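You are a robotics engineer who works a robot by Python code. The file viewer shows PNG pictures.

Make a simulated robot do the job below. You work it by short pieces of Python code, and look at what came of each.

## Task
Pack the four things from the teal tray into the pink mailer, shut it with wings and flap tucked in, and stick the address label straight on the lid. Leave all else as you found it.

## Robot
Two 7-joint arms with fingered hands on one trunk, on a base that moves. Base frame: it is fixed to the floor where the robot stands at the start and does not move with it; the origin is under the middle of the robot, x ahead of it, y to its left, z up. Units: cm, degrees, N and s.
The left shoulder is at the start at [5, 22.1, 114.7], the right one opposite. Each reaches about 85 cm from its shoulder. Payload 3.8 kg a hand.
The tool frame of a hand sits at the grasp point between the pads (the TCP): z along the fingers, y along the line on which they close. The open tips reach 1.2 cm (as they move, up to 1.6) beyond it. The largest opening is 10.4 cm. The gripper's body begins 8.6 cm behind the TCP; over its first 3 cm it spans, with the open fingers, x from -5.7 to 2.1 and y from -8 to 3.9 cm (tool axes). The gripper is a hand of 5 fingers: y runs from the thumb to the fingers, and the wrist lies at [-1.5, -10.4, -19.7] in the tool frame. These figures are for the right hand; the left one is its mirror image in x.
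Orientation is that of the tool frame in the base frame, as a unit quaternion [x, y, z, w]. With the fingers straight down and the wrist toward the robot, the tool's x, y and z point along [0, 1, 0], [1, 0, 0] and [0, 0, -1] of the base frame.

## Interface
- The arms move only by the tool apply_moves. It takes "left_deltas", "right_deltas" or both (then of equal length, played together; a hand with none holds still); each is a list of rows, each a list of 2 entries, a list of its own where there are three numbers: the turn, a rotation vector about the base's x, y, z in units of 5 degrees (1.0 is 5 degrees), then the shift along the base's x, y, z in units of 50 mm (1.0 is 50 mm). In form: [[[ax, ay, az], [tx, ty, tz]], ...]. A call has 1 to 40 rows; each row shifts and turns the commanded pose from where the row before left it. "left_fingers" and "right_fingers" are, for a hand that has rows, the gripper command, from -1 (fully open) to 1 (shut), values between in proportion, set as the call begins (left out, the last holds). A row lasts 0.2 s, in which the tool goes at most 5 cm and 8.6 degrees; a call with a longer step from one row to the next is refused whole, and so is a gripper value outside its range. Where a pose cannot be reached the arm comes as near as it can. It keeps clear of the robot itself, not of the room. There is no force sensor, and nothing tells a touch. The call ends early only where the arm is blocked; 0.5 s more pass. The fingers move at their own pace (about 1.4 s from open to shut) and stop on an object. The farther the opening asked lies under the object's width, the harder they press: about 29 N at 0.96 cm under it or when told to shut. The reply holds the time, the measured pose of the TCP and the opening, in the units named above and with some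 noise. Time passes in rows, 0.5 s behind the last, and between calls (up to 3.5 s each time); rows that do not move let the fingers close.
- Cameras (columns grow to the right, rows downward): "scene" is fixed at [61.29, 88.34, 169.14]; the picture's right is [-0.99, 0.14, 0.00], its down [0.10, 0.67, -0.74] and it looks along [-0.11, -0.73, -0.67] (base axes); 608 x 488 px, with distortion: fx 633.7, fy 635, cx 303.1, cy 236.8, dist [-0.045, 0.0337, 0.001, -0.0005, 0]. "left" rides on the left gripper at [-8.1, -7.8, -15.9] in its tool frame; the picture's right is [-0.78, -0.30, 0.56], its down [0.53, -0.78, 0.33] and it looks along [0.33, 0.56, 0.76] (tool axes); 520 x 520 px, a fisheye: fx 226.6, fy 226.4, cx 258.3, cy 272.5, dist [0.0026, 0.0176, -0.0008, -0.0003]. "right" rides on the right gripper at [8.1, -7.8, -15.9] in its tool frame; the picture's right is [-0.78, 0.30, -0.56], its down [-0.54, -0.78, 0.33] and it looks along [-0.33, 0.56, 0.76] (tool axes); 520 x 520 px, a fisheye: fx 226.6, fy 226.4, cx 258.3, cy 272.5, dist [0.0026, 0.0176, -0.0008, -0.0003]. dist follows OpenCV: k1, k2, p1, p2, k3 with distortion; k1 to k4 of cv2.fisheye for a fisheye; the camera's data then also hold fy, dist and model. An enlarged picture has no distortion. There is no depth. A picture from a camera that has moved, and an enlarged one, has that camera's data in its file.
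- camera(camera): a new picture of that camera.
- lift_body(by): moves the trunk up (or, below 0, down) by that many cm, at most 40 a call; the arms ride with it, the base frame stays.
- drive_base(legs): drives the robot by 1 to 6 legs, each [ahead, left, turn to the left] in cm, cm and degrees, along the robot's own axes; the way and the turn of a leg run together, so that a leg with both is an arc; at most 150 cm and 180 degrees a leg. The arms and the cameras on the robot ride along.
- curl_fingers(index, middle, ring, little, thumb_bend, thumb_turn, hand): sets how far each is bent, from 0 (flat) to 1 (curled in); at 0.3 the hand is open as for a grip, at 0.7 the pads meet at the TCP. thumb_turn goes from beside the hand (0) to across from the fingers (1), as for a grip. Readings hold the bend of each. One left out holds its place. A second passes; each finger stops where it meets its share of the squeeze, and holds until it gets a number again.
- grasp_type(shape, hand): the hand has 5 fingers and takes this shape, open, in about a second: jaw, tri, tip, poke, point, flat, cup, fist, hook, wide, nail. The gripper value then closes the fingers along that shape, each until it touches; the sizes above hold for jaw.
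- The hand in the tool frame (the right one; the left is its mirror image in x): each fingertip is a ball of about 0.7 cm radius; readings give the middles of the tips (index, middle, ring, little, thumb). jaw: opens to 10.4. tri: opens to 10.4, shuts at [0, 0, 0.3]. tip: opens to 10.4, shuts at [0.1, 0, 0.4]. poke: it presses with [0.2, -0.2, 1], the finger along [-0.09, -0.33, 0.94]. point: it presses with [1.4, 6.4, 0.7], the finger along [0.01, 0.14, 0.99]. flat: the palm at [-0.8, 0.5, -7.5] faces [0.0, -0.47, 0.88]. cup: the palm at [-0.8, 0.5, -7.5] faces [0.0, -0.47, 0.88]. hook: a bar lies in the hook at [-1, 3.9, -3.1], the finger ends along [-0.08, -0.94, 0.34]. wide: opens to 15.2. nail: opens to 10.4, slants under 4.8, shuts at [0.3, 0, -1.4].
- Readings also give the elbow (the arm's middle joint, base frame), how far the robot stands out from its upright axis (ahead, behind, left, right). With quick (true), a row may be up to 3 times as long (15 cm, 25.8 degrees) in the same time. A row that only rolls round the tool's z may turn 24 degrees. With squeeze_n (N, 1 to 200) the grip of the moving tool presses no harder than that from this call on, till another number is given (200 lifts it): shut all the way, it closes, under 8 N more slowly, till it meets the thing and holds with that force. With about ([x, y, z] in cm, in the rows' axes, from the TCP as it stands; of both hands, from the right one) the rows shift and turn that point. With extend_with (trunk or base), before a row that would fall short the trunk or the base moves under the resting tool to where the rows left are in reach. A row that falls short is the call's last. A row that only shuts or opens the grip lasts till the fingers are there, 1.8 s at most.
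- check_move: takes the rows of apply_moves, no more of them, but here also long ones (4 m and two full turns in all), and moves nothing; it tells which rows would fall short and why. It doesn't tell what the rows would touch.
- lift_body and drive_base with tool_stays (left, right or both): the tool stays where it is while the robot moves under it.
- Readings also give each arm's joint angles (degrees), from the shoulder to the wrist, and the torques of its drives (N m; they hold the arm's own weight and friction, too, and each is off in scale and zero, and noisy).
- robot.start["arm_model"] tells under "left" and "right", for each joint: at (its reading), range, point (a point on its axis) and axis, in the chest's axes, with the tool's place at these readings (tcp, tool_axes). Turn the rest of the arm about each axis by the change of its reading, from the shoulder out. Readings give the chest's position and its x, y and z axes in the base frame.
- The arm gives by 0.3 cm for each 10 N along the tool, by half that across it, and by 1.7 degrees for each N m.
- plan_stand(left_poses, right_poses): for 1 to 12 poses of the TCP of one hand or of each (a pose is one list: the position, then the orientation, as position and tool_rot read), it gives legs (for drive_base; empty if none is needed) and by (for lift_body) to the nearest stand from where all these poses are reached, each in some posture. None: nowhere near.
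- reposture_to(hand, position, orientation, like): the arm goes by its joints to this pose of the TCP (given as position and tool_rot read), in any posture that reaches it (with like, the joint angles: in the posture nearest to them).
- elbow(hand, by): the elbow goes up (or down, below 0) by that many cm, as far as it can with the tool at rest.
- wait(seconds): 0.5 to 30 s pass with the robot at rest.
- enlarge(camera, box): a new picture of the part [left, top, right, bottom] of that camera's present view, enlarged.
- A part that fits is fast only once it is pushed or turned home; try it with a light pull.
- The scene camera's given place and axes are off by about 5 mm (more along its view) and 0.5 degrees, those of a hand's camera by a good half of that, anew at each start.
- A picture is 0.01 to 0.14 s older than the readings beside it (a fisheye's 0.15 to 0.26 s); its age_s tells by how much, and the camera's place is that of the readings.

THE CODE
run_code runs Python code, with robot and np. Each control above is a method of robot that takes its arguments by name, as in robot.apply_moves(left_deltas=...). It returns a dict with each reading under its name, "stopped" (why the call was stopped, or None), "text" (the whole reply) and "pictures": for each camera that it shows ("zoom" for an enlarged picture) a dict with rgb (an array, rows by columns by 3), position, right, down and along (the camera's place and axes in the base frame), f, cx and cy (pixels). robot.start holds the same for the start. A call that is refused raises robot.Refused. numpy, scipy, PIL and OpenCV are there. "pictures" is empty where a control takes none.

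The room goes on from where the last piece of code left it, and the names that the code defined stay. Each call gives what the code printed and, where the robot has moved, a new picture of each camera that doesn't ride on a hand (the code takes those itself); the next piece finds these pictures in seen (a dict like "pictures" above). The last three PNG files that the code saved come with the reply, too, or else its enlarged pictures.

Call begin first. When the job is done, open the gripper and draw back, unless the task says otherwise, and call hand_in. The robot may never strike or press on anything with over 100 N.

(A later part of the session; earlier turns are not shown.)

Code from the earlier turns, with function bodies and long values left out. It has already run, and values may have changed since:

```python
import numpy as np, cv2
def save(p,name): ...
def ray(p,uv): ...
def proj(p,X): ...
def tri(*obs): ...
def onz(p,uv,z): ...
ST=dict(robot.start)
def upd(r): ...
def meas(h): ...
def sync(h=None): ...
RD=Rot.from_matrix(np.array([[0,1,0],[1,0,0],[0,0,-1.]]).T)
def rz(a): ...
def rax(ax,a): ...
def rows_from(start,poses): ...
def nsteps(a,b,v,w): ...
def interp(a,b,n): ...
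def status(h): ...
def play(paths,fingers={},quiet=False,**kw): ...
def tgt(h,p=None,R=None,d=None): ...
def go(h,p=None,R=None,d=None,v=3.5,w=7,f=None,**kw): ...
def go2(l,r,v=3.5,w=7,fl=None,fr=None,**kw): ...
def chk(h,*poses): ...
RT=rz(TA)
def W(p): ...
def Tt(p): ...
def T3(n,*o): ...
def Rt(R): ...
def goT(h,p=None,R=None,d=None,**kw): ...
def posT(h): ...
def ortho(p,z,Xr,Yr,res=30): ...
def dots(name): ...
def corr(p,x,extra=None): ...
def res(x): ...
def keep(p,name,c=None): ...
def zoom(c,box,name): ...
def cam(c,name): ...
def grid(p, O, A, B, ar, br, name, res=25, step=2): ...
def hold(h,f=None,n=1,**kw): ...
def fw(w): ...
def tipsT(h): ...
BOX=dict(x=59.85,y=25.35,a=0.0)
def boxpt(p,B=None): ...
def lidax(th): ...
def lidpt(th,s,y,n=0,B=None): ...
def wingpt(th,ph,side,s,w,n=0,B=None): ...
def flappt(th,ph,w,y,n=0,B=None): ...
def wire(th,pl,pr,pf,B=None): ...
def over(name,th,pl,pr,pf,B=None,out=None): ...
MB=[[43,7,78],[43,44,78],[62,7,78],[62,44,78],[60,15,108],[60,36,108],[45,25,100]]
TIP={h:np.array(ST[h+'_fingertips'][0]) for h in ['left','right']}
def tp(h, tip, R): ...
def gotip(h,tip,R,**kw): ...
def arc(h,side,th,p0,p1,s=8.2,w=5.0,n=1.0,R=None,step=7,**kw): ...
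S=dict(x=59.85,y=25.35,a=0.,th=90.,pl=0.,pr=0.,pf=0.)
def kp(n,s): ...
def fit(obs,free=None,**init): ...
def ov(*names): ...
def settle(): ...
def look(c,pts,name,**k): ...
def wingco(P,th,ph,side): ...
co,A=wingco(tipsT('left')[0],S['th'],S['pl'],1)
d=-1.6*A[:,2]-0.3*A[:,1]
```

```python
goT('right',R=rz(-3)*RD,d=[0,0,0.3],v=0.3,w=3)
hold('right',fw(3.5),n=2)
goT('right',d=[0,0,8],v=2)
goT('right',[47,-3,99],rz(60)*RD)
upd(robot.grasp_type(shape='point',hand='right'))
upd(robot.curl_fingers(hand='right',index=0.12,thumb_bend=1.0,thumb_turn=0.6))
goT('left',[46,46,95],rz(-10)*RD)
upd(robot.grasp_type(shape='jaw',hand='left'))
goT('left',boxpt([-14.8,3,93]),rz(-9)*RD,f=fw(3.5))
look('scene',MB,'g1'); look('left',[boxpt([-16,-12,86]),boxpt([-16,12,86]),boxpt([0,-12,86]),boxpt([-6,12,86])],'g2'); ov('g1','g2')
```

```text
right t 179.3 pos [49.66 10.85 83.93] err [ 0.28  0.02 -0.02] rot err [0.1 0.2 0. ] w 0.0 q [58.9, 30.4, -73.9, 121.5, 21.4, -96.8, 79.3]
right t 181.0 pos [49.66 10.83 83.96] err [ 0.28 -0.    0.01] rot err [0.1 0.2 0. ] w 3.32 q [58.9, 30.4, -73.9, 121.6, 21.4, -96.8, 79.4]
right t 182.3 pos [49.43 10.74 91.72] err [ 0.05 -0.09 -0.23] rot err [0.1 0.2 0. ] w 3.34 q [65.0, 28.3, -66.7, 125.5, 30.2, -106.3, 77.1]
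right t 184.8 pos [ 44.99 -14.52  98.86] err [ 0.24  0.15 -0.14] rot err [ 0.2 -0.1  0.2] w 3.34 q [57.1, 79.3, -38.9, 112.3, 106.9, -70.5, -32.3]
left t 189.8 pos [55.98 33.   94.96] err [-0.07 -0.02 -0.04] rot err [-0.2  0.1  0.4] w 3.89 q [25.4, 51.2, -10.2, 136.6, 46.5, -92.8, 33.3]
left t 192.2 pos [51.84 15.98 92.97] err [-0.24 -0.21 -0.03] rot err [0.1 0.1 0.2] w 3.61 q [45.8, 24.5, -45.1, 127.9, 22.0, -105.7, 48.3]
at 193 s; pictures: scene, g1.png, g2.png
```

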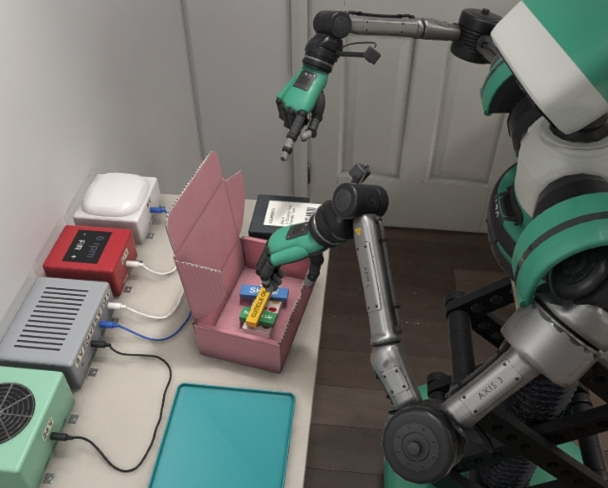

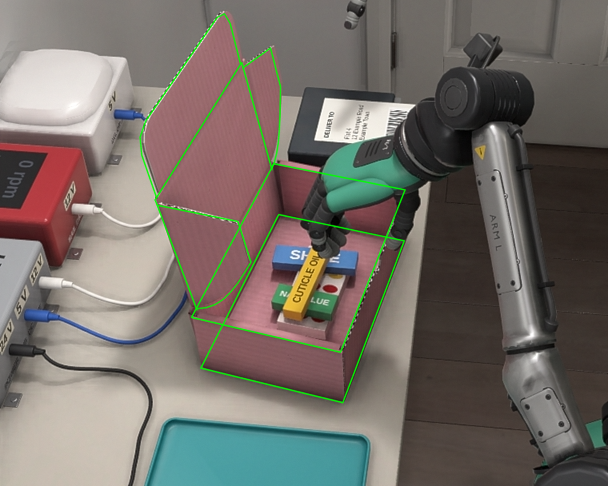

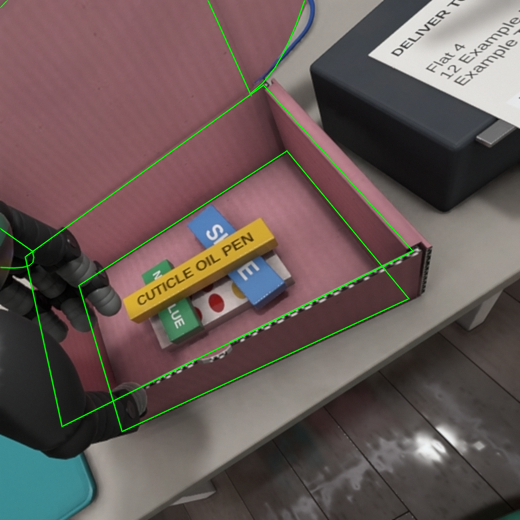

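```python
goT('left',boxpt([-14.75,3,84.0]),rz(-10)*RD,v=1.5)
hold('left',1.0,n=1,squeeze_n=20); hold('left',n=3); print(ST['left_fingertips'],ST['left_joint torques'])
B0=dict(x=60.0,y=25.6,a=0)
goT('left',boxpt([-14.75,3,84.0],B0),rz(-4)*RD,v=0.3,w=1.5)
goT('left',d=[0,0,-0.5],v=0.2); print(ST['left_fingertips'],ST['left_joint torques'])
look('scene',MB,'g1'); look('left',[[44,8,86],[44,30,86],[62,8,86],[62,30,86],[62,8,98]],'g2'); look('right',MB,'g3');
```

```text
left t 194.5 pos [51.91 16.07 83.94] err [-0.22 -0.1  -0.06] rot err [0.  0.2 0. ] w 3.49 q [36.1, 29.3, -49.9, 124.3, 14.7, -91.2, 48.7]
left t 196.6 pos [51.91 16.1  83.93] err [-0.22 -0.07 -0.07] rot err [0.2 0.1 0. ] w 0.0 q [36.1, 29.3, -49.9, 124.3, 14.7, -91.2, 48.7]
left t 197.7 pos [51.88 16.05 83.95] err [-0.25 -0.12 -0.05] rot err [0.  0.2 0. ] w 0.0 q [36.1, 29.3, -49.9, 124.3, 14.8, -91.1, 48.7]
[[-0.36, 0.45, 0.36], [1.09, 0.41, 0.35], [2.69, 0.4, -0.01], [4.21, 0.17, -1.24], [-0.06, -0.77, 0.32]] [10.39, 0.44, 6.58, 4.42, -0.72, 0.27, 0.0]
left t 199.1 pos [50.9  16.22 83.8 ] err [-0.07 -0.14 -0.2 ] rot err [-0.2  0.1  0.2] w 0.0 q [35.7, 28.1, -51.7, 125.9, 10.5, -95.8, 55.1]
left t 199.9 pos [50.92 16.21 83.94] err [-0.05 -0.15  0.44] rot err [-0.3 -0.1  0.3] w 0.0 q [35.5, 28.1, -51.7, 125.8, 10.2, -95.4, 55.1]
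[[-0.2, 0.38, 0.38], [1.03, 0.41, 0.3], [2.69, 0.4, -0.01], [4.47, 0.33, -1.13], [0.01, -0.73, 0.25]] [6.4, 1.4, 3.33, 2.29, -0.16, -0.11, 0.01]
at 200 s; pictures: scene, g1.png, g2.png, g3.png
```

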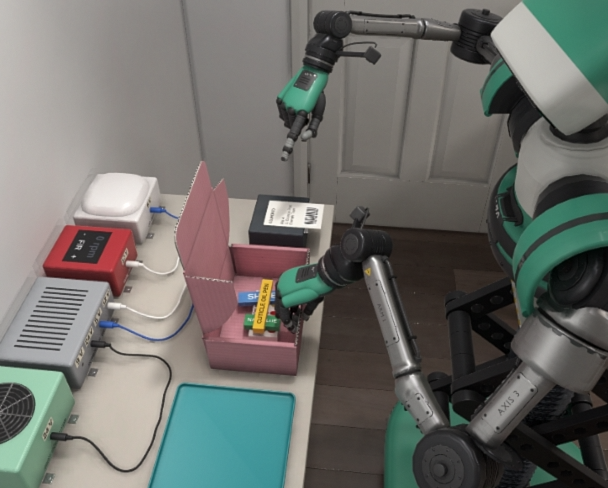

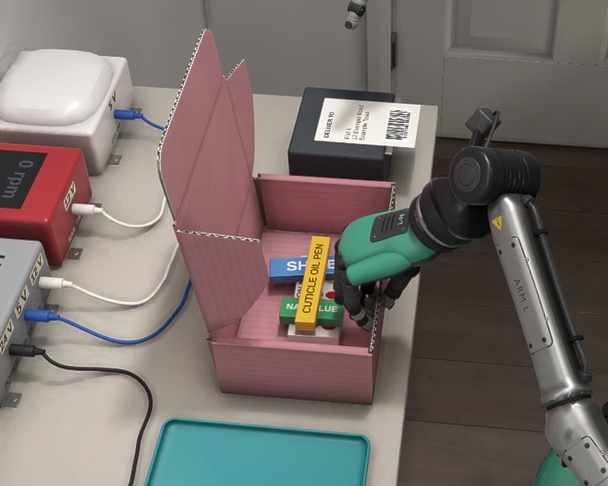

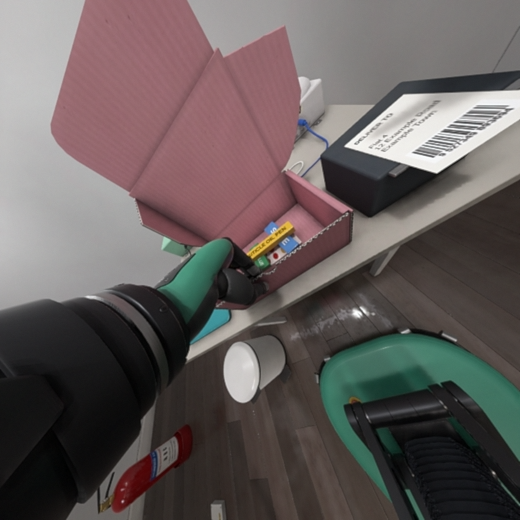

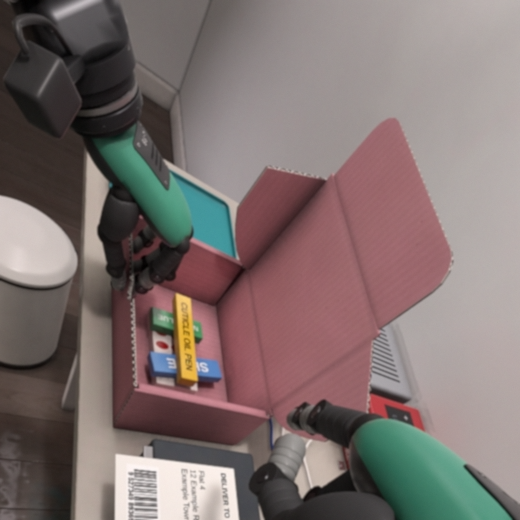

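```python
fit({'g1':{'FLt':(371,352),'FLb':(372,405),'BLt':(209,343),'BLb':(220,393),'BRt':(257,175),'FRt':(392,182),'wR':(243,59),'wL':(260,239),'lidL':(175,222),'fR':(207,30)},
     'g2':{'FRt':(353,209),'BRt':(284,171),'lidR':(217,49),'wR':(285,27),'lidL':(131,195)},
     'g3':{'lidL':(331,176),'wL':(267,167),'lidR':(378,331),'FRb':(114,427)}},x=60,y=25.6,a=0)
TIP['right']=np.array(ST['right_fingertips'][0]); print(TIP)
RR=rz(78)*RD
gotip('right',[56,3,93],RR)
gotip('right',wingpt(S['th'],-18,-1,6.5,10,1),RR)
gotip('right',wingpt(S['th'],-15,-1,6.5,5.6,1),RR,v=2)
look('scene',MB,'g1'); ov('g1')
t0=S['th']
play({'right':[tp('right',wingpt(th,p,-1,6.6,5.4,1.0),RR) for th,p in zip(np.r_[np.linspace(t0,t0-6,8),np.full(13,t0-6)],np.linspace(-10,90,21))]})
print(ST['right_fingertips'][0]); S.update(th=t0-6,pr=88)
look('scene',MB,'g2'); cam('left','g3'); ov('g2','g3')
```

```text
{'x': 59.98, 'y': 25.65, 'a': 0.76, 'th': 98.19, 'pl': 100.59, 'pr': 1.81, 'pf': 3.47} rms 0.14
{'left': array([-0.87,  8.13, -1.  ]), 'right': array([ 0.84,  8.29, -1.17])}
right t 201.8 pos [ 52.2  -18.91  91.77] err [ 0.18  0.   -0.06] rot err [0.1 0.2 0.2] w 4.0 q [64.2, 57.6, -46.3, 81.0, 103.1, -83.5, -62.6]
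right t 202.9 pos [ 62.09 -18.    90.7 ] err [0.42 0.19 0.21] rot err [0.2 0.3 0.3] w 4.0 q [77.2, 35.2, -50.2, 48.5, 94.4, -86.6, -72.1]
right t 204.6 pos [ 61.33 -13.58  90.72] err [0.26 0.29 0.  ] rot err [-0.1 -0.1  0.2] w 4.0 q [73.9, 38.2, -51.8, 61.5, 95.4, -82.7, -63.3]
right t 209.8 pos [54.03 -7.86 91.4 ] err [ 0.19 -0.03 -0.03] rot err [ 0.   0.  -0.1] w 4.06 q [63.6, 50.9, -48.9, 92.3, 95.8, -77.3, -46.9]
[1.03, 8.35, -1.18]
at 211 s; pictures: scene, g1.png, g2.png, g3.png
```

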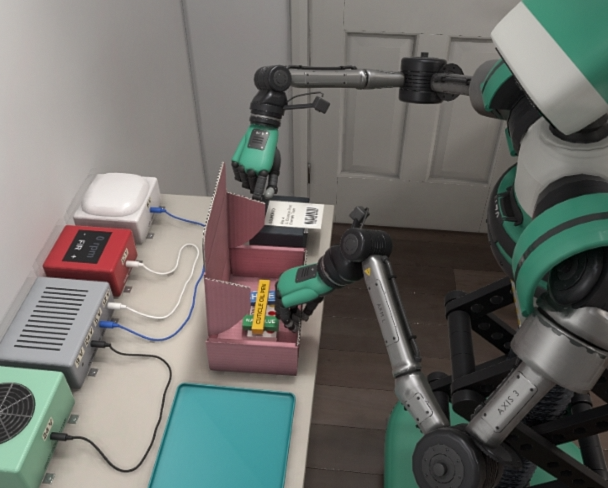

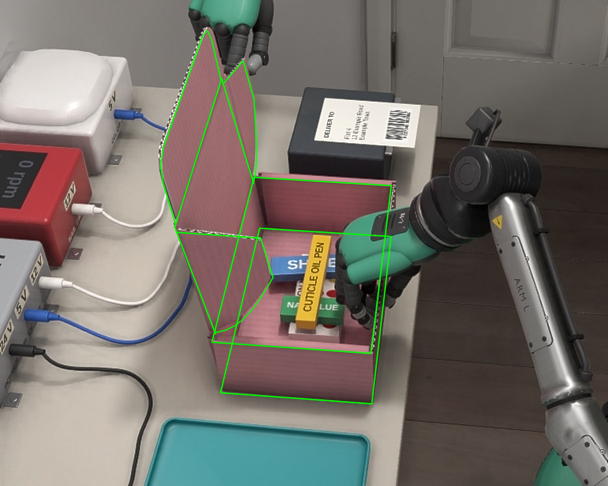

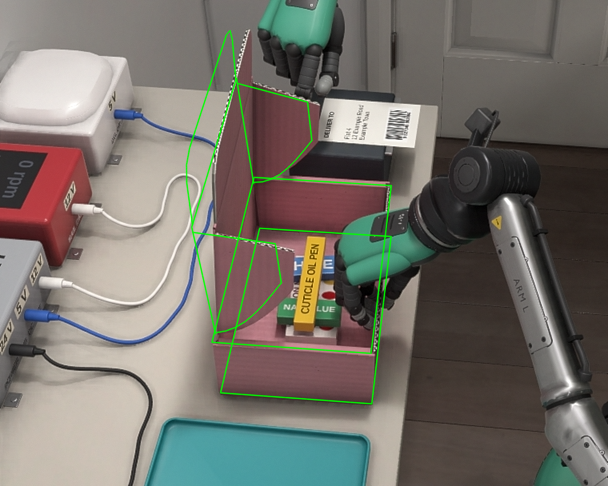

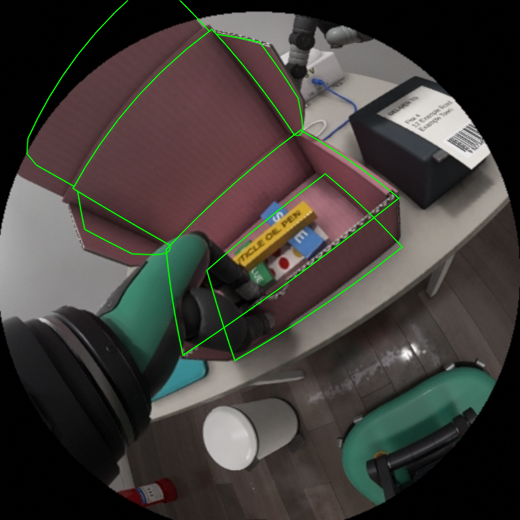

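```python
fit({'g2':{'wR':(317,103),'wL':(293,250),'fR':(248,33)},'g3':{'lidR':(208,24),'lidL':(63,187),'wR':(271,43),'wL':(84,247)}},free=['th','pl','pr','pf'])
co,A=wingco(tipsT('right')[0],S['th'],S['pr'],-1); print(co)
P=[]
for k in np.linspace(0,1,12)[1:]:
    P.append(tp('right',wingpt(86+6*k,90+k*40,-1,6.7,5.2,0.9),rz(78-20*k)*RD))
play({'right':P}); print(ST['right_fingertips'][0]); S.update(th=92,pr=128)
look('scene',MB,'g2'); cam('left','g3'); look('right',[[52,24,86],[62,12,86],[58,15,101],[54,22,100],[48,14,88]],'g1')
```

```text
{'x': 59.98, 'y': 25.65, 'a': 0.76, 'th': 87.72, 'pl': 95.3, 'pr': 84.82, 'pf': 4.88} rms 0.28
[6.81 4.62 0.41]
right t 213.3 pos [53.31 -3.   91.38] err [ 0.3  -0.   -0.11] rot err [0.2 0.1 0.1] w 3.87 q [61.7, 54.4, -52.0, 108.3, 81.4, -66.4, -14.3]
[0.68, 7.92, -0.75]
at 214 s; pictures: scene, g2.png, g3.png, g1.png
```

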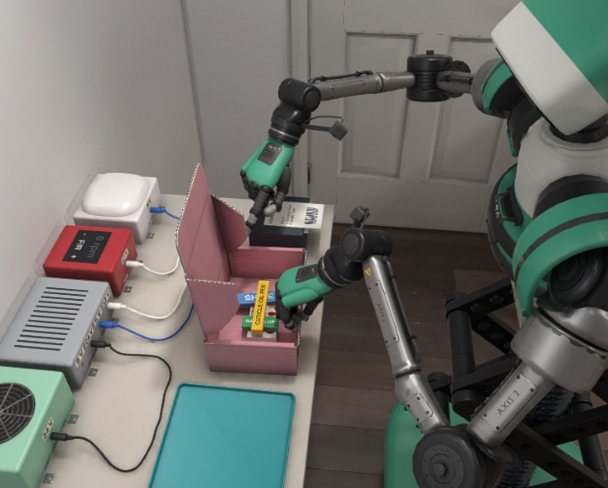

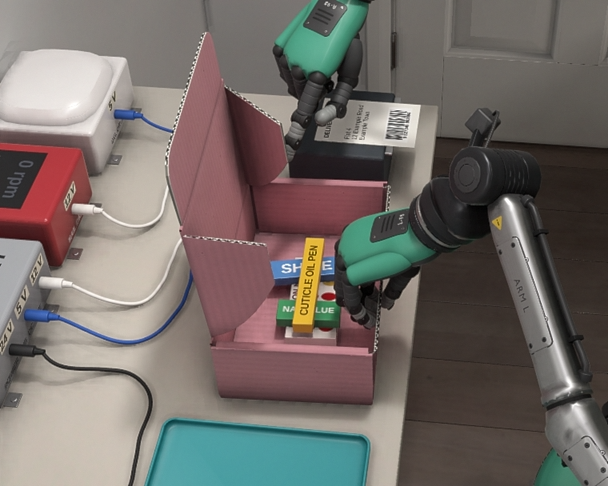

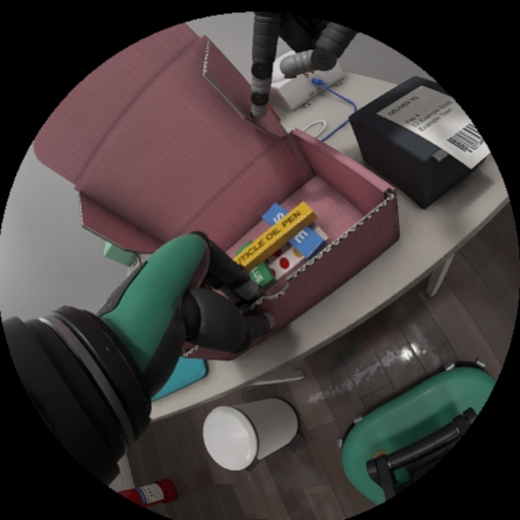

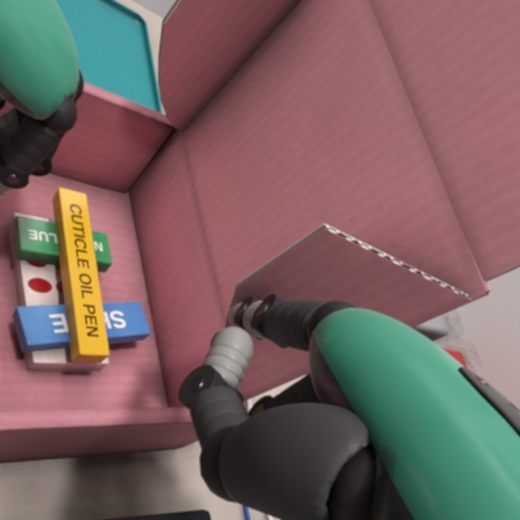

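```python
fit({'g2':{'FLt':(374,353),'FLb':(373,405),'BLt':(211,346),'FRt':(389,184),'wR':(281,127),'wL':(266,244),'lidL':(181,229),'fR':(208,33)},
     'g3':{'lidR':(204,36),'lidL':(77,189),'wR':(204,72),'wL':(82,222),'FRt':(396,190)},
     'g1':{'wR':(325,224),'lidR':(487,290)}})
co,A=wingco(tipsT('right')[0],S['th'],S['pr'],-1); print(co,A.round(2)); ov('g1','g2','g3')
```

```text
{'x': 60.1, 'y': 26.05, 'a': 2.48, 'th': 96.53, 'pl': 100.33, 'pr': 120.74, 'pf': 3.52} rms 0.13
[5.8  6.13 0.88] [[ 0.11 -0.88 -0.47]
 [ 0.    0.47 -0.88]
 [ 0.99  0.1   0.06]]
at 214 s; pictures: g1.png, g2.png, g3.png
```

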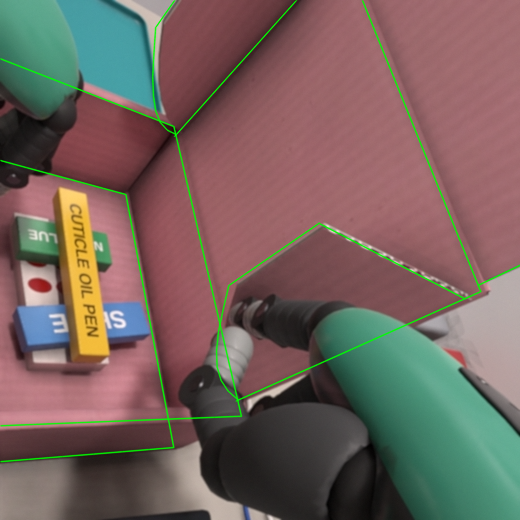

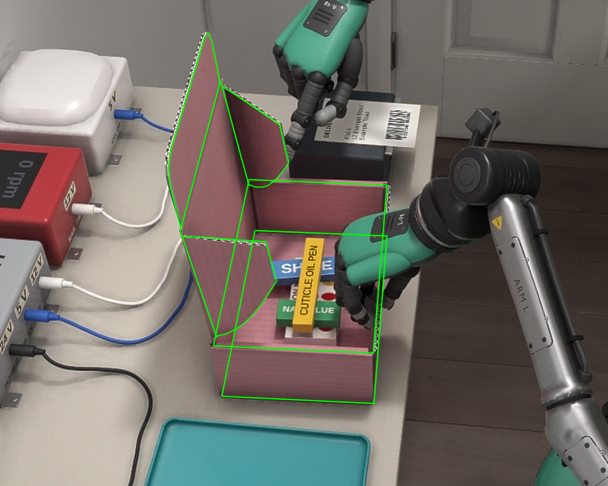

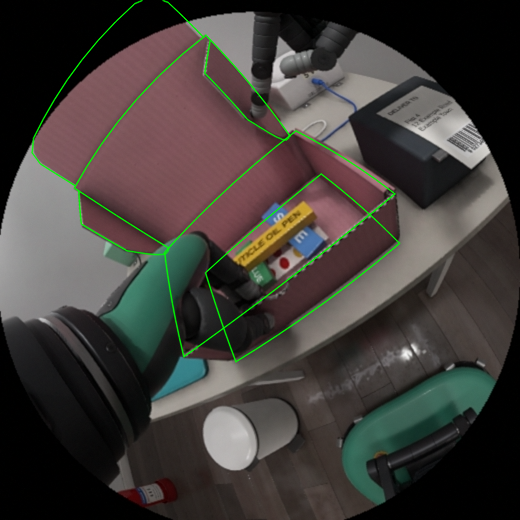

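```python
d=-1.2*A[:,2]-0.2*A[:,1]+0.1*A[:,0]
goT('right',d=d,v=0.4)
look('scene',MB,'g1')
goT('right',d=-d+[-2,-2.5,0],v=1)
goT('right',d=[-1,-6,0],v=1.5)
goT('right',d=[0,-3,3],v=2.5)
look('scene',MB,'g2'); cam('left','g3'); look('right',[[52,24,86],[62,12,86],[58,15,101],[54,36,100],[45,14,86]],'g4')
```

```text
right t 215.7 pos [54.22 -2.14 91.39] err [ 0.24  0.11 -0.11] rot err [ 0.1 -0.2  0.2] w 4.06 q [62.6, 52.0, -52.6, 106.6, 80.4, -66.9, -14.0]
right t 217.9 pos [50.73 -4.8  91.5 ] err [0.28 0.12 0.01] rot err [0.  0.  0.2] w 4.0 q [58.5, 60.8, -49.6, 112.8, 84.6, -65.0, -16.0]
right t 219.4 pos [ 48.26 -10.17  91.28] err [ 0.28  0.31 -0.21] rot err [ 0.1 -0.2  0.2] w 3.96 q [53.9, 70.1, -45.8, 112.4, 93.1, -62.7, -25.5]
right t 220.3 pos [ 47.41 -13.22  94.45] err [ 0.18  0.16 -0.04] rot err [ 0.1 -0.2  0.2] w 3.94 q [55.2, 73.7, -42.5, 110.6, 99.2, -66.2, -29.5]
at 221 s; pictures: scene, g2.png, g3.png, g4.png
```

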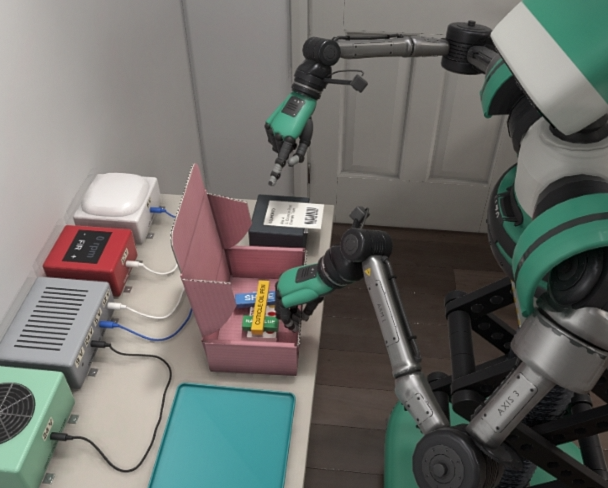

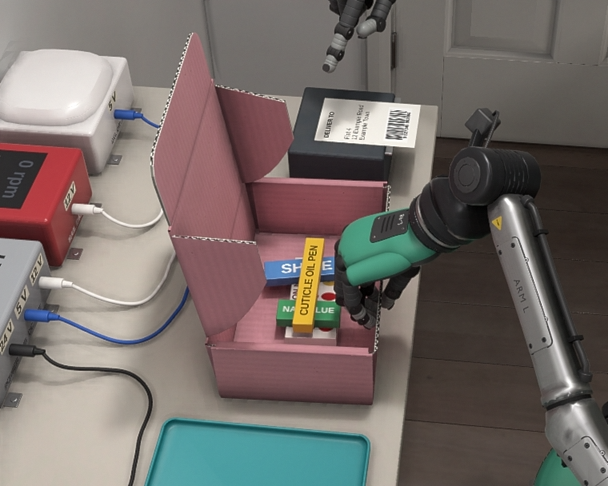

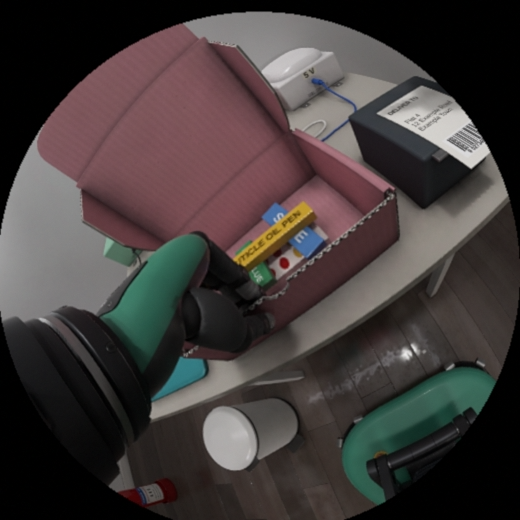

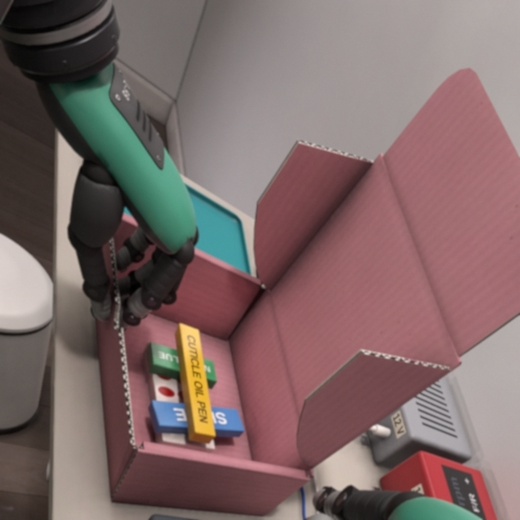

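```python
fit({'g2':{'FLt':(374,353),'FLb':(373,405),'BLt':(207,346),'FRt':(389,184),'wR':(286,101),'wL':(255,242),'lidL':(170,228),'fR':(194,35)},
     'g3':{'lidR':(203,38),'lidL':(82,184),'wR':(236,47),'wL':(84,219),'FRt':(396,190)},
     'g4':{'wR':(361,350),'lidR':(460,364),'wL':(298,141),'lidL':(380,155),'FRb':(111,502),'BRt':(307,476)}})
ov('g2','g3','g4')
```

```text
{'x': 60.24, 'y': 26.01, 'a': 2.34, 'th': 99.52, 'pl': 99.71, 'pr': 93.09, 'pf': 1.85} rms 0.16
at 221 s; pictures: g2.png, g3.png, g4.png
```

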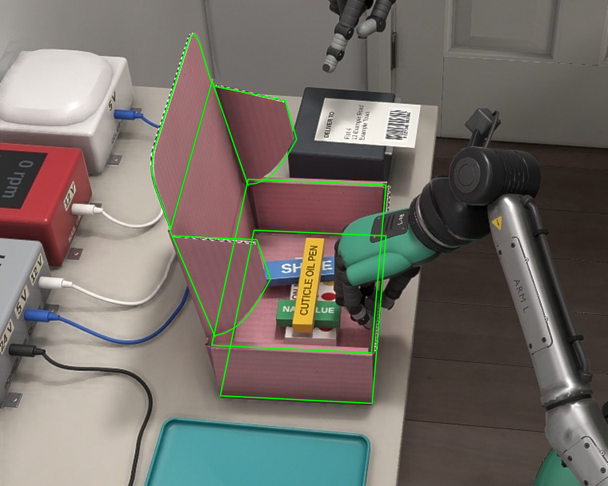

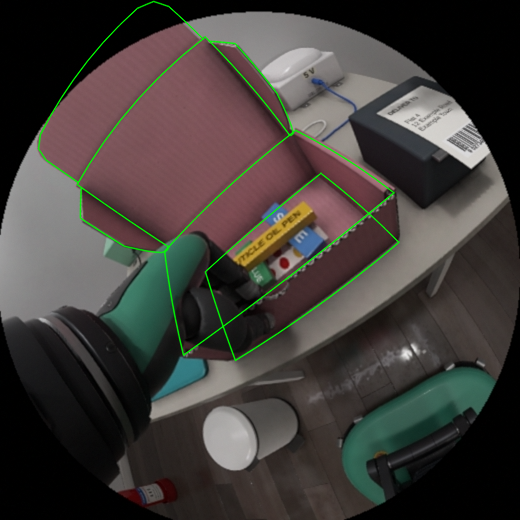

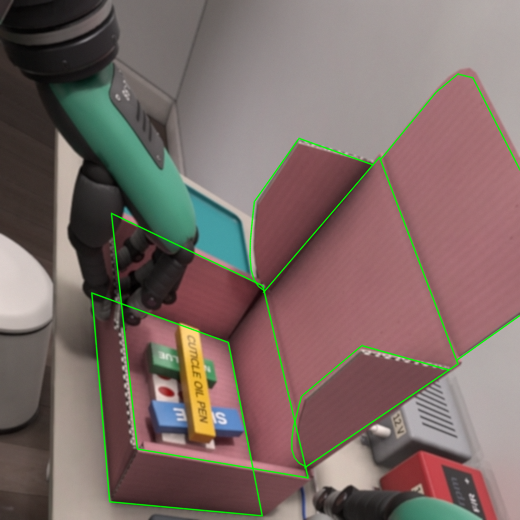

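```python
goT('left',d=[0,0,0.45],v=0.3)
hold('left',fw(3.5),n=2)
goT('left',d=[0,0,8],v=2)
goT('left',[44,48,97],rz(-45)*RD)
goT('right',[46,4,104],rz(30)*RD)
upd(robot.grasp_type(shape='jaw',hand='right'))
def pit(a): return rax([0,1,0],-a)   # fingers forward by a degrees
def fp(h,tip,R,loc): return (W(np.array(tip,float)-R.apply(np.array(loc,float))),RT*R)
MID=[-1.0,5.9,0.35]
def lidpose(th,s=17.3,n=0.9): return fp('right',lidpt(th,s,-1,n),rz(BOX['a'])*pit(np.interp(th,[20,100],[0,25]))*RD,MID)
p0=lidpose(108); up=(p0[0]+[0,0,8],p0[1])
chk('right',(W([46,20,111]),up[1]),up,p0,*[lidpose(t) for t in (90,70,50,30,15,0)])
look('scene',MB,'g2'); ov('g2')
```

```text
left t 221.5 pos [50.83 16.36 83.87] err [-0.14  0.   -0.08] rot err [-0.3 -0.   0.4] w 0.0 q [35.5, 28.0, -51.8, 125.9, 10.2, -95.8, 55.2]
left t 223.3 pos [50.87 16.35 83.92] err [-0.1  -0.01 -0.03] rot err [-0.3 -0.   0.4] w 3.45 q [35.6, 27.9, -51.7, 125.8, 10.3, -95.9, 55.2]
left t 224.5 pos [50.89 16.21 91.94] err [-0.08 -0.15 -0.01] rot err [-0.3 -0.   0.4] w 3.45 q [43.1, 22.9, -46.2, 129.7, 16.4, -108.9, 52.3]
left t 226.3 pos [54.63 35.49 96.95] err [ 0.01  0.04 -0.05] rot err [-0.3 -0.1  0.1] w 3.45 q [19.5, 56.6, 4.2, 129.9, 77.4, -85.9, -6.3]
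right t 227.9 pos [ 45.82  -7.58 104.03] err [0.28 0.06 0.03] rot err [-0.1 -0.2 -0.1] w 3.96 q [69.1, 72.8, -41.3, 128.5, 82.4, -76.8, 22.0]
every row is in reach
right fingertips at the last pose, as now bent (base frame): [[48.3, 14.5, 86.7], [47.4, 12.9, 86.5], [46.9, 11.4, 86.8], [46.6, 9.7, 88.7], [36.8, 16.5, 86.8]]
at 230 s; pictures: scene, g2.png
```

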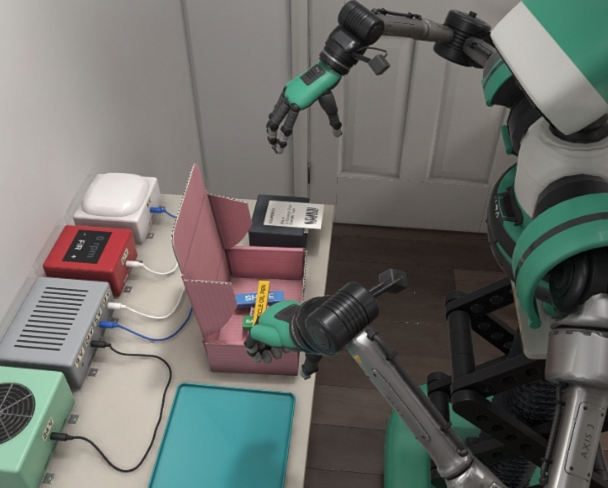

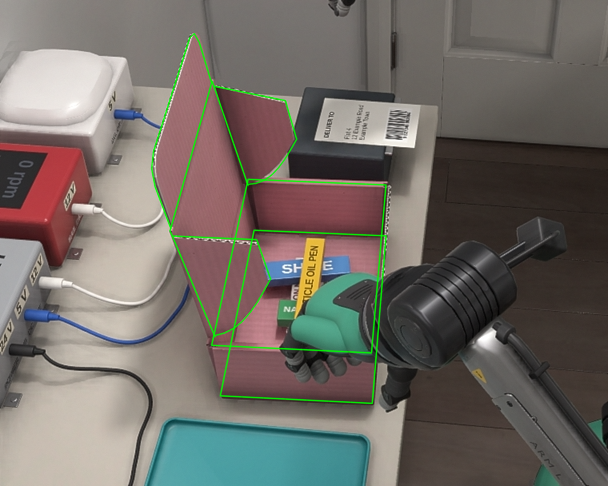

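```python
goT('left',[56,54,92],rz(-70)*RD)
def lidpose(th,s=18.6,n=0.9): return fp('right',lidpt(th,s,-1,n),rz(BOX['a'])*pit(np.interp(th,[60,100],[0,10]))*RD,MID)
p0=lidpose(107); up=(p0[0]+[0,0,6.5],p0[1])
r=chk('right',(W([48,20,111]),up[1]),up,p0,*[lidpose(t) for t in (90,70,50,30,15,0)])
assert 'every row' in r['text']
go('right',W([48,20,111]),up[1]); go('right',*up); go('right',*p0,v=2)
look('scene',MB+[[60,25,115]],'g1')
play({'right':[lidpose(t) for t in np.linspace(104,70,12)]})
S['th']=70
look('scene',MB,'g2'); look('left',MB[:4]+[[52,25,106]],'g3'); ov('g2','g3')
```

```text
left t 233.1 pos [67.63 38.11 91.88] err [-0.11 -0.15 -0.12] rot err [-0.3  0.6 -0.1] w 3.45 q [47.9, 45.7, -17.3, 84.8, 83.3, -92.9, -52.9]
every row is in reach
right fingertips at the last pose, as now bent (base frame): [[47.0, 14.7, 86.7], [46.6, 13.1, 86.6], [46.3, 11.5, 86.9], [45.6, 10.0, 88.9], [35.2, 16.6, 86.9]]
right t 235.0 pos [ 51.9    7.43 111.02] err [0.42 0.09 0.02] rot err [-0.2 -0.   0.3] w 9.55 q [96.6, 33.9, -61.8, 123.5, 55.2, -105.3, 72.0]
right t 236.7 pos [ 65.42  10.03 108.92] err [ 0.17  0.02 -0.22] rot err [-0.   0.2 -0.1] w 9.55 q [96.6, 18.7, -68.6, 92.7, 45.7, -91.5, 62.0]
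right t 238.1 pos [ 65.44  10.01 102.52] err [ 0.19  0.   -0.12] rot err [-0.1  0.1 -0.1] w 9.55 q [90.9, 20.9, -72.9, 96.3, 40.8, -87.1, 66.1]
right t 242.0 pos [ 53.78  12.72 103.76] err [0.12 0.21 0.08] rot err [-0.2  0.2 -0.1] w 9.7 q [90.9, 24.1, -69.0, 115.2, 51.2, -103.3, 75.7]
at 243 s; pictures: scene, g1.png, g2.png, g3.png
```

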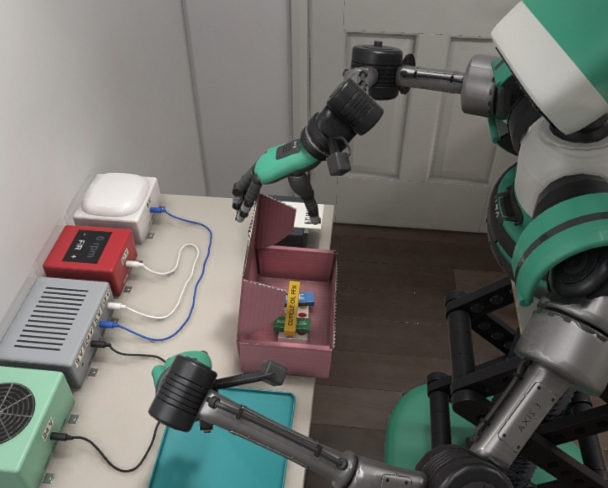

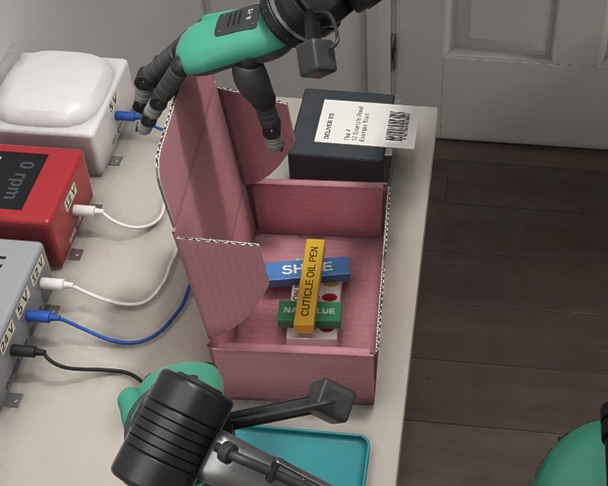

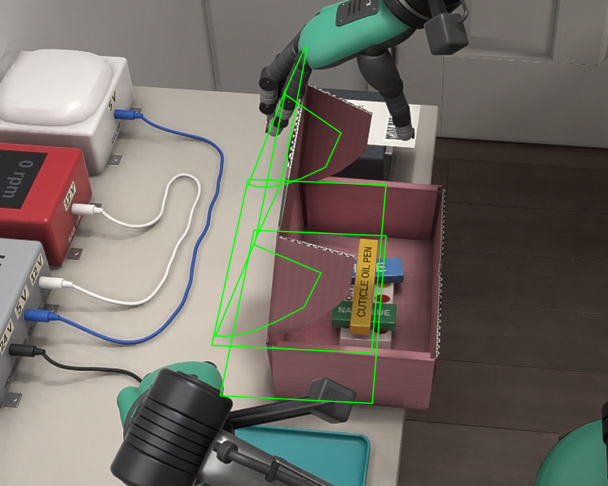

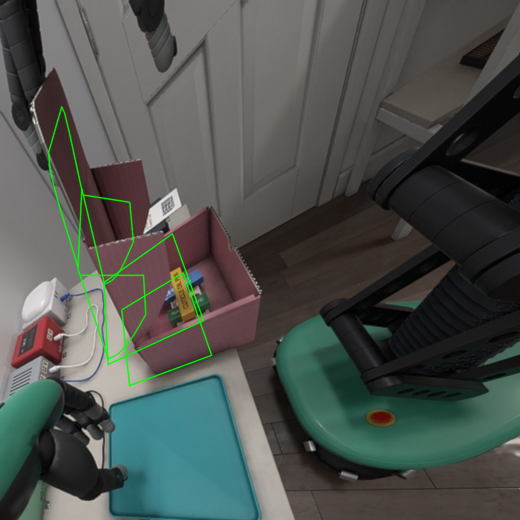

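```python
look('scene',[[37,12,78],[37,40,78],[58,12,78],[58,40,78],[54,15,106]],'g2'); cam('right','g1'); look('left',[[38,14,78],[38,38,78],[55,14,86],[55,38,78],[54,38,100]],'g3');
```

```text
at 246 s; pictures: g2.png, g1.png, g3.png
```

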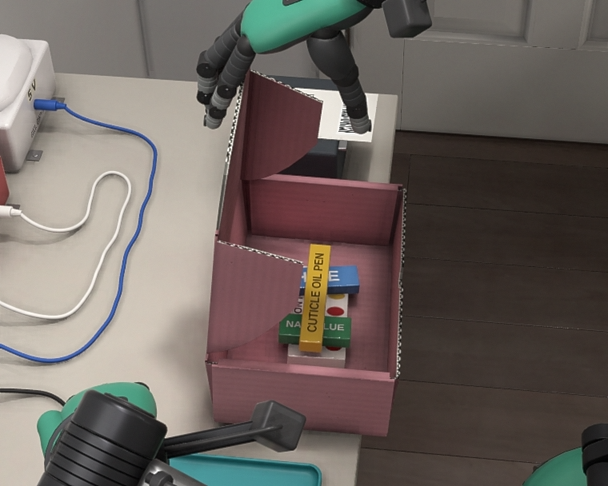

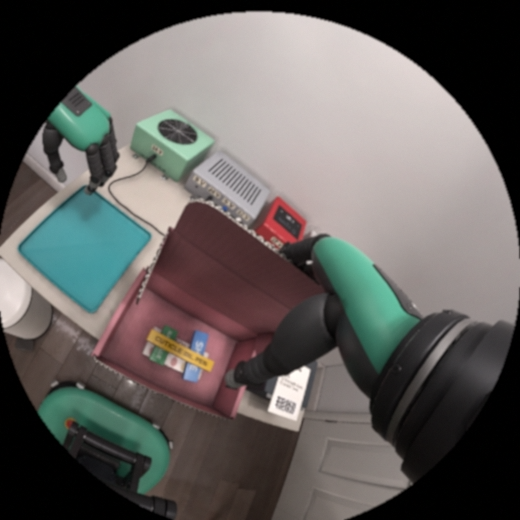

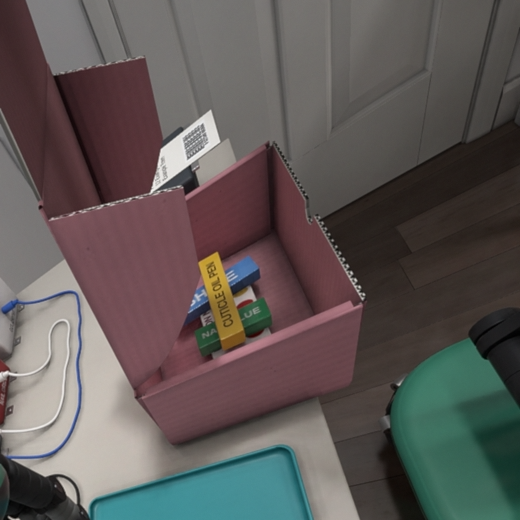

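```python
fit({'g2':{'FLt':(396,380),'FLb':(388,436),'BLt':(205,363),'BLb':(216,421),'FRt':(403,184),'wR':(322,101),'wL':(302,263),'lidL':(216,233)},
     'g3':{'FLt':(363,302),'FLb':(352,386),'BLt':(136,395),'BLb':(173,445),'FRt':(272,142),'wL':(183,186),'wR':(146,57),'lidL':(39,207),'lidR':(48,67)}},x=54,th=85,free=['x','y','a','th','pl','pr'])
goT('right',d=[2.5,0,0.5],v=1.2); goT('right',d=[0,0,7],v=2); goT('right',[50,-2,108],rz(40)*RD)
look('scene',[[37,12,78],[37,40,78],[58,12,78],[58,40,78],[54,15,106]],'g2'); ov('g2')
Rp=rz(S['a']-4)*RD
chk('left',(W([40,48,95]),RT*rz(-20)*RD),(W(boxpt([-14.75,-1.7,93])),RT*Rp),(W(boxpt([-14.75,-1.7,84])),RT*Rp))
```

```text
{'x': 54.27, 'y': 25.5, 'a': 0.97, 'th': 86.93, 'pl': 97.96, 'pr': 89.83, 'pf': 1.85} rms 0.21
right t 249.5 pos [ 56.43  12.05 104.27] err [0.35 0.17 0.09] rot err [-0.3  0.3 -0.1] w 9.81 q [91.4, 23.5, -68.7, 110.1, 50.8, -100.9, 71.9]
right t 251.0 pos [ 56.26  11.92 111.1 ] err [ 0.18  0.04 -0.08] rot err [-0.3  0.3 -0.1] w 9.79 q [101.0, 21.8, -66.6, 105.2, 59.4, -103.6, 70.1]
right t 253.1 pos [ 47.91 -14.36 108.03] err [0.   0.1  0.03] rot err [ 0.1 -0.3  0.3] w 9.79 q [79.3, 73.6, -46.9, 111.0, 96.8, -78.1, -4.0]
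left hand would fall short: row 1, 2, 3 (row 1: joint 4 at its end (1 is at the shoulder); short by 0.9 cm and 2.0 degrees; another posture of the arm reaches the last pose; with extend_with the robot looks for a place from which the rows are in reach)
left fingertips at the last pose, as now bent (base frame): [[46.3, 11.6, 83.5], [46.8, 13.1, 83.5], [47.3, 14.8, 83.9], [47.9, 16.1, 85.1], [41.7, 13.6, 83.6]]
at 255 s; pictures: scene, g2.png
```

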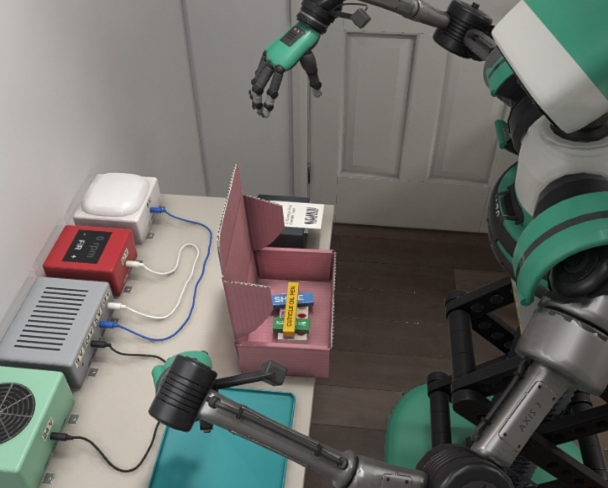

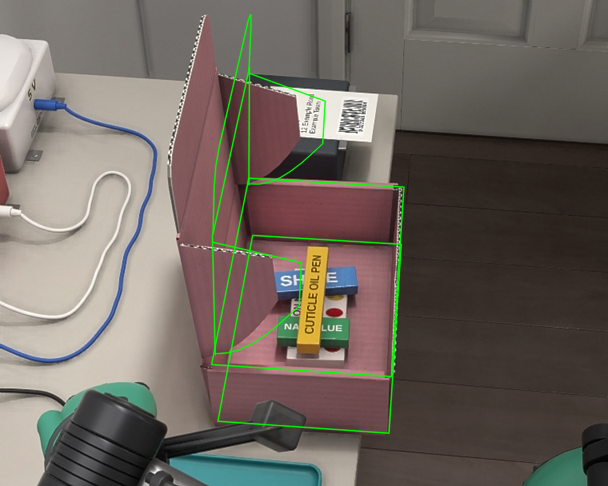

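```python
fit({'g2':{'FLt':(392,379),'FLb':(388,436),'BLt':(202,367),'BLb':(216,421),'FRt':(399,187),'wR':(296,95),'wL':(272,256),'lidL':(178,235)}},th=96,free=['x','y','a','th','pl','pr'])
Rp=rz(S['a']-4)*RD
way=[([48,50,90],rz(-60)*RD),([40,41,90],rz(-45)*RD),([39.5,31,90],rz(-20)*RD),(boxpt([-14.75,-1.7,90]),Rp),(boxpt([-14.75,-1.7,84]),Rp)]
r=chk('left',*[(W(p),RT*R) for p,R in way])
if 'every row' in r['text']:
    for p,R in way[:-1]: goT('left',p,R)
    look('scene',[[37,12,78],[37,40,78],[58,12,78],[58,40,78],[54,15,106]],'g2'); look('left',[boxpt([-16,-12,86]),boxpt([-16,4,86]),boxpt([0,-12,86]),boxpt([-6,4,86])],'g3'); ov('g2','g3')
```

```text
{'x': 54.5, 'y': 25.75, 'a': 1.52, 'th': 96.97, 'pl': 94.98, 'pr': 94.84, 'pf': 1.85} rms 0.14
every row is in reach
left fingertips at the last pose, as now bent (base frame): [[46.6, 11.7, 83.5], [47.0, 13.2, 83.5], [47.5, 14.8, 83.9], [48.2, 16.2, 85.1], [41.9, 13.6, 83.6]]
left t 257.8 pos [58.76 36.37 90.03] err [-0.23 -0.02  0.03] rot err [-0.3  0.2  0.4] w 3.45 q [22.7, 53.7, -5.7, 113.4, 81.1, -81.8, -32.5]
left t 259.1 pos [48.94 29.69 90.04] err [-0.05  0.01  0.04] rot err [0.1 0.1 0.4] w 3.45 q [10.3, 52.5, -7.0, 140.0, 60.0, -78.5, 2.0]
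left t 260.4 pos [45.96 20.18 89.73] err [-0.04  0.06 -0.27] rot err [-0.2  0.   0.4] w 3.45 q [27.9, 32.1, -38.7, 142.5, 21.3, -99.9, 38.2]
left t 261.5 pos [44.51 12.74 89.86] err [ 0.05 -0.2  -0.14] rot err [-0.1  0.3  0.3] w 3.45 q [36.0, 13.0, -54.2, 131.2, 1.0, -114.6, 54.4]
at 263 s; pictures: scene, g2.png, g3.png
```

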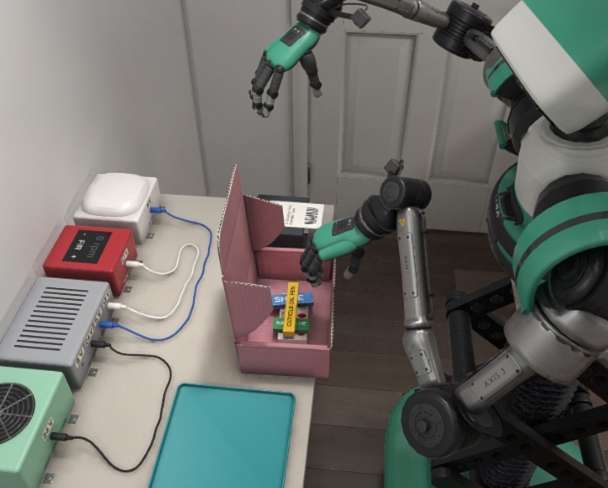

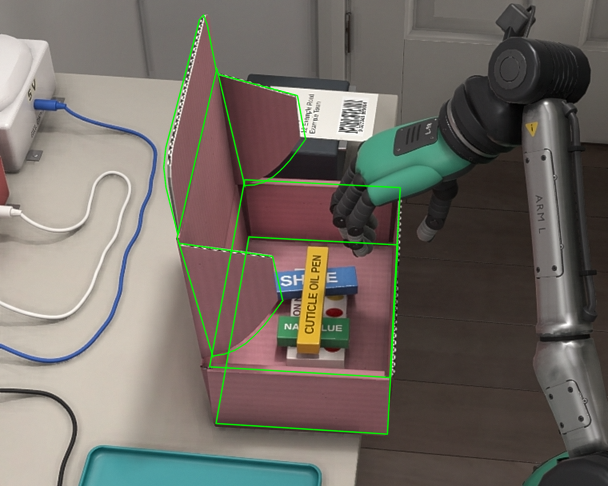

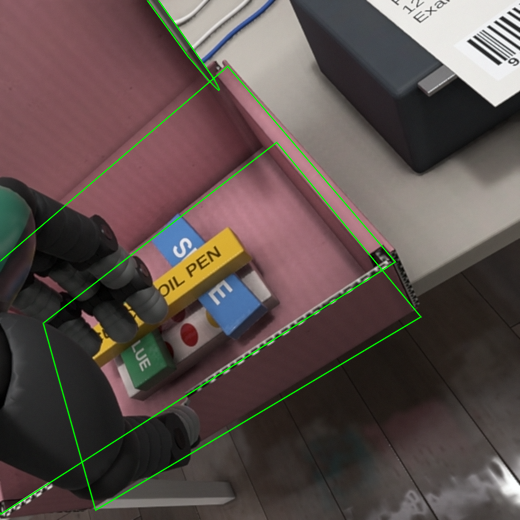

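```python
goT('left',*way[-1],v=1.5)
hold('left',1.0,n=1,squeeze_n=20); hold('left',n=3); print(ST['left_fingertips'],ST['left_joint torques'])
B0=dict(x=60.4,y=25.6,a=0)
goT('left',boxpt([-14.75,-1.7,84.0],B0),rz(-4)*RD,v=0.6,w=1.5)
goT('left',d=[0,0,-0.35],v=0.2); print(ST['left_fingertips'],ST['left_joint torques'])
upd(robot.grasp_type(shape='point',hand='right'))
upd(robot.curl_fingers(hand='right',index=0.12,thumb_bend=1.0,thumb_turn=0.6))
look('scene',MB,'g1'); cam('left','g2'); look('right',MB,'g3');
```

```text
left t 266.1 pos [44.36 12.86 83.83] err [-0.1  -0.08 -0.17] rot err [-0.1  0.3  0.3] w 3.45 q [31.0, 18.0, -58.0, 128.2, -2.1, -104.6, 57.8]
left t 268.3 pos [44.33 12.83 83.83] err [-0.13 -0.11 -0.17] rot err [-0.1  0.2  0.1] w 0.0 q [31.0, 18.1, -58.0, 128.2, -2.0, -104.4, 57.7]
left t 269.1 pos [44.35 12.87 83.85] err [-0.11 -0.07 -0.15] rot err [-0.2  0.1  0.3] w 0.0 q [30.9, 18.0, -58.0, 128.2, -2.2, -104.5, 57.8]
[[-0.53, 0.53, 0.48], [1.11, 0.41, 0.28], [2.76, 0.12, 0.06], [4.33, 0.19, -1.21], [-0.08, -0.74, 0.31]] [8.07, -2.3, 3.95, 4.04, -0.51, 0.24, -0.07]
left t 271.7 pos [50.04 11.78 84.06] err [-0.14  0.07  0.06] rot err [-0.2  0.   0.4] w 0.0 q [35.0, 16.9, -52.7, 119.7, 3.1, -98.5, 52.6]
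left t 272.7 pos [50.03 11.68 83.75] err [-0.15 -0.03  0.1 ] rot err [-0.3 -0.   0.2] w 0.0 q [34.9, 17.0, -52.7, 119.6, 3.2, -98.0, 52.5]
[[-0.71, 0.46, 0.53], [1.11, 0.41, 0.28], [2.8, 0.24, 0.11], [4.39, 0.19, -1.3], [0.09, -0.75, 0.28]] [8.04, -1.03, 3.51, 3.11, -0.04, 0.12, 0.03]
at 277 s; pictures: scene, g1.png, g2.png, g3.png
```

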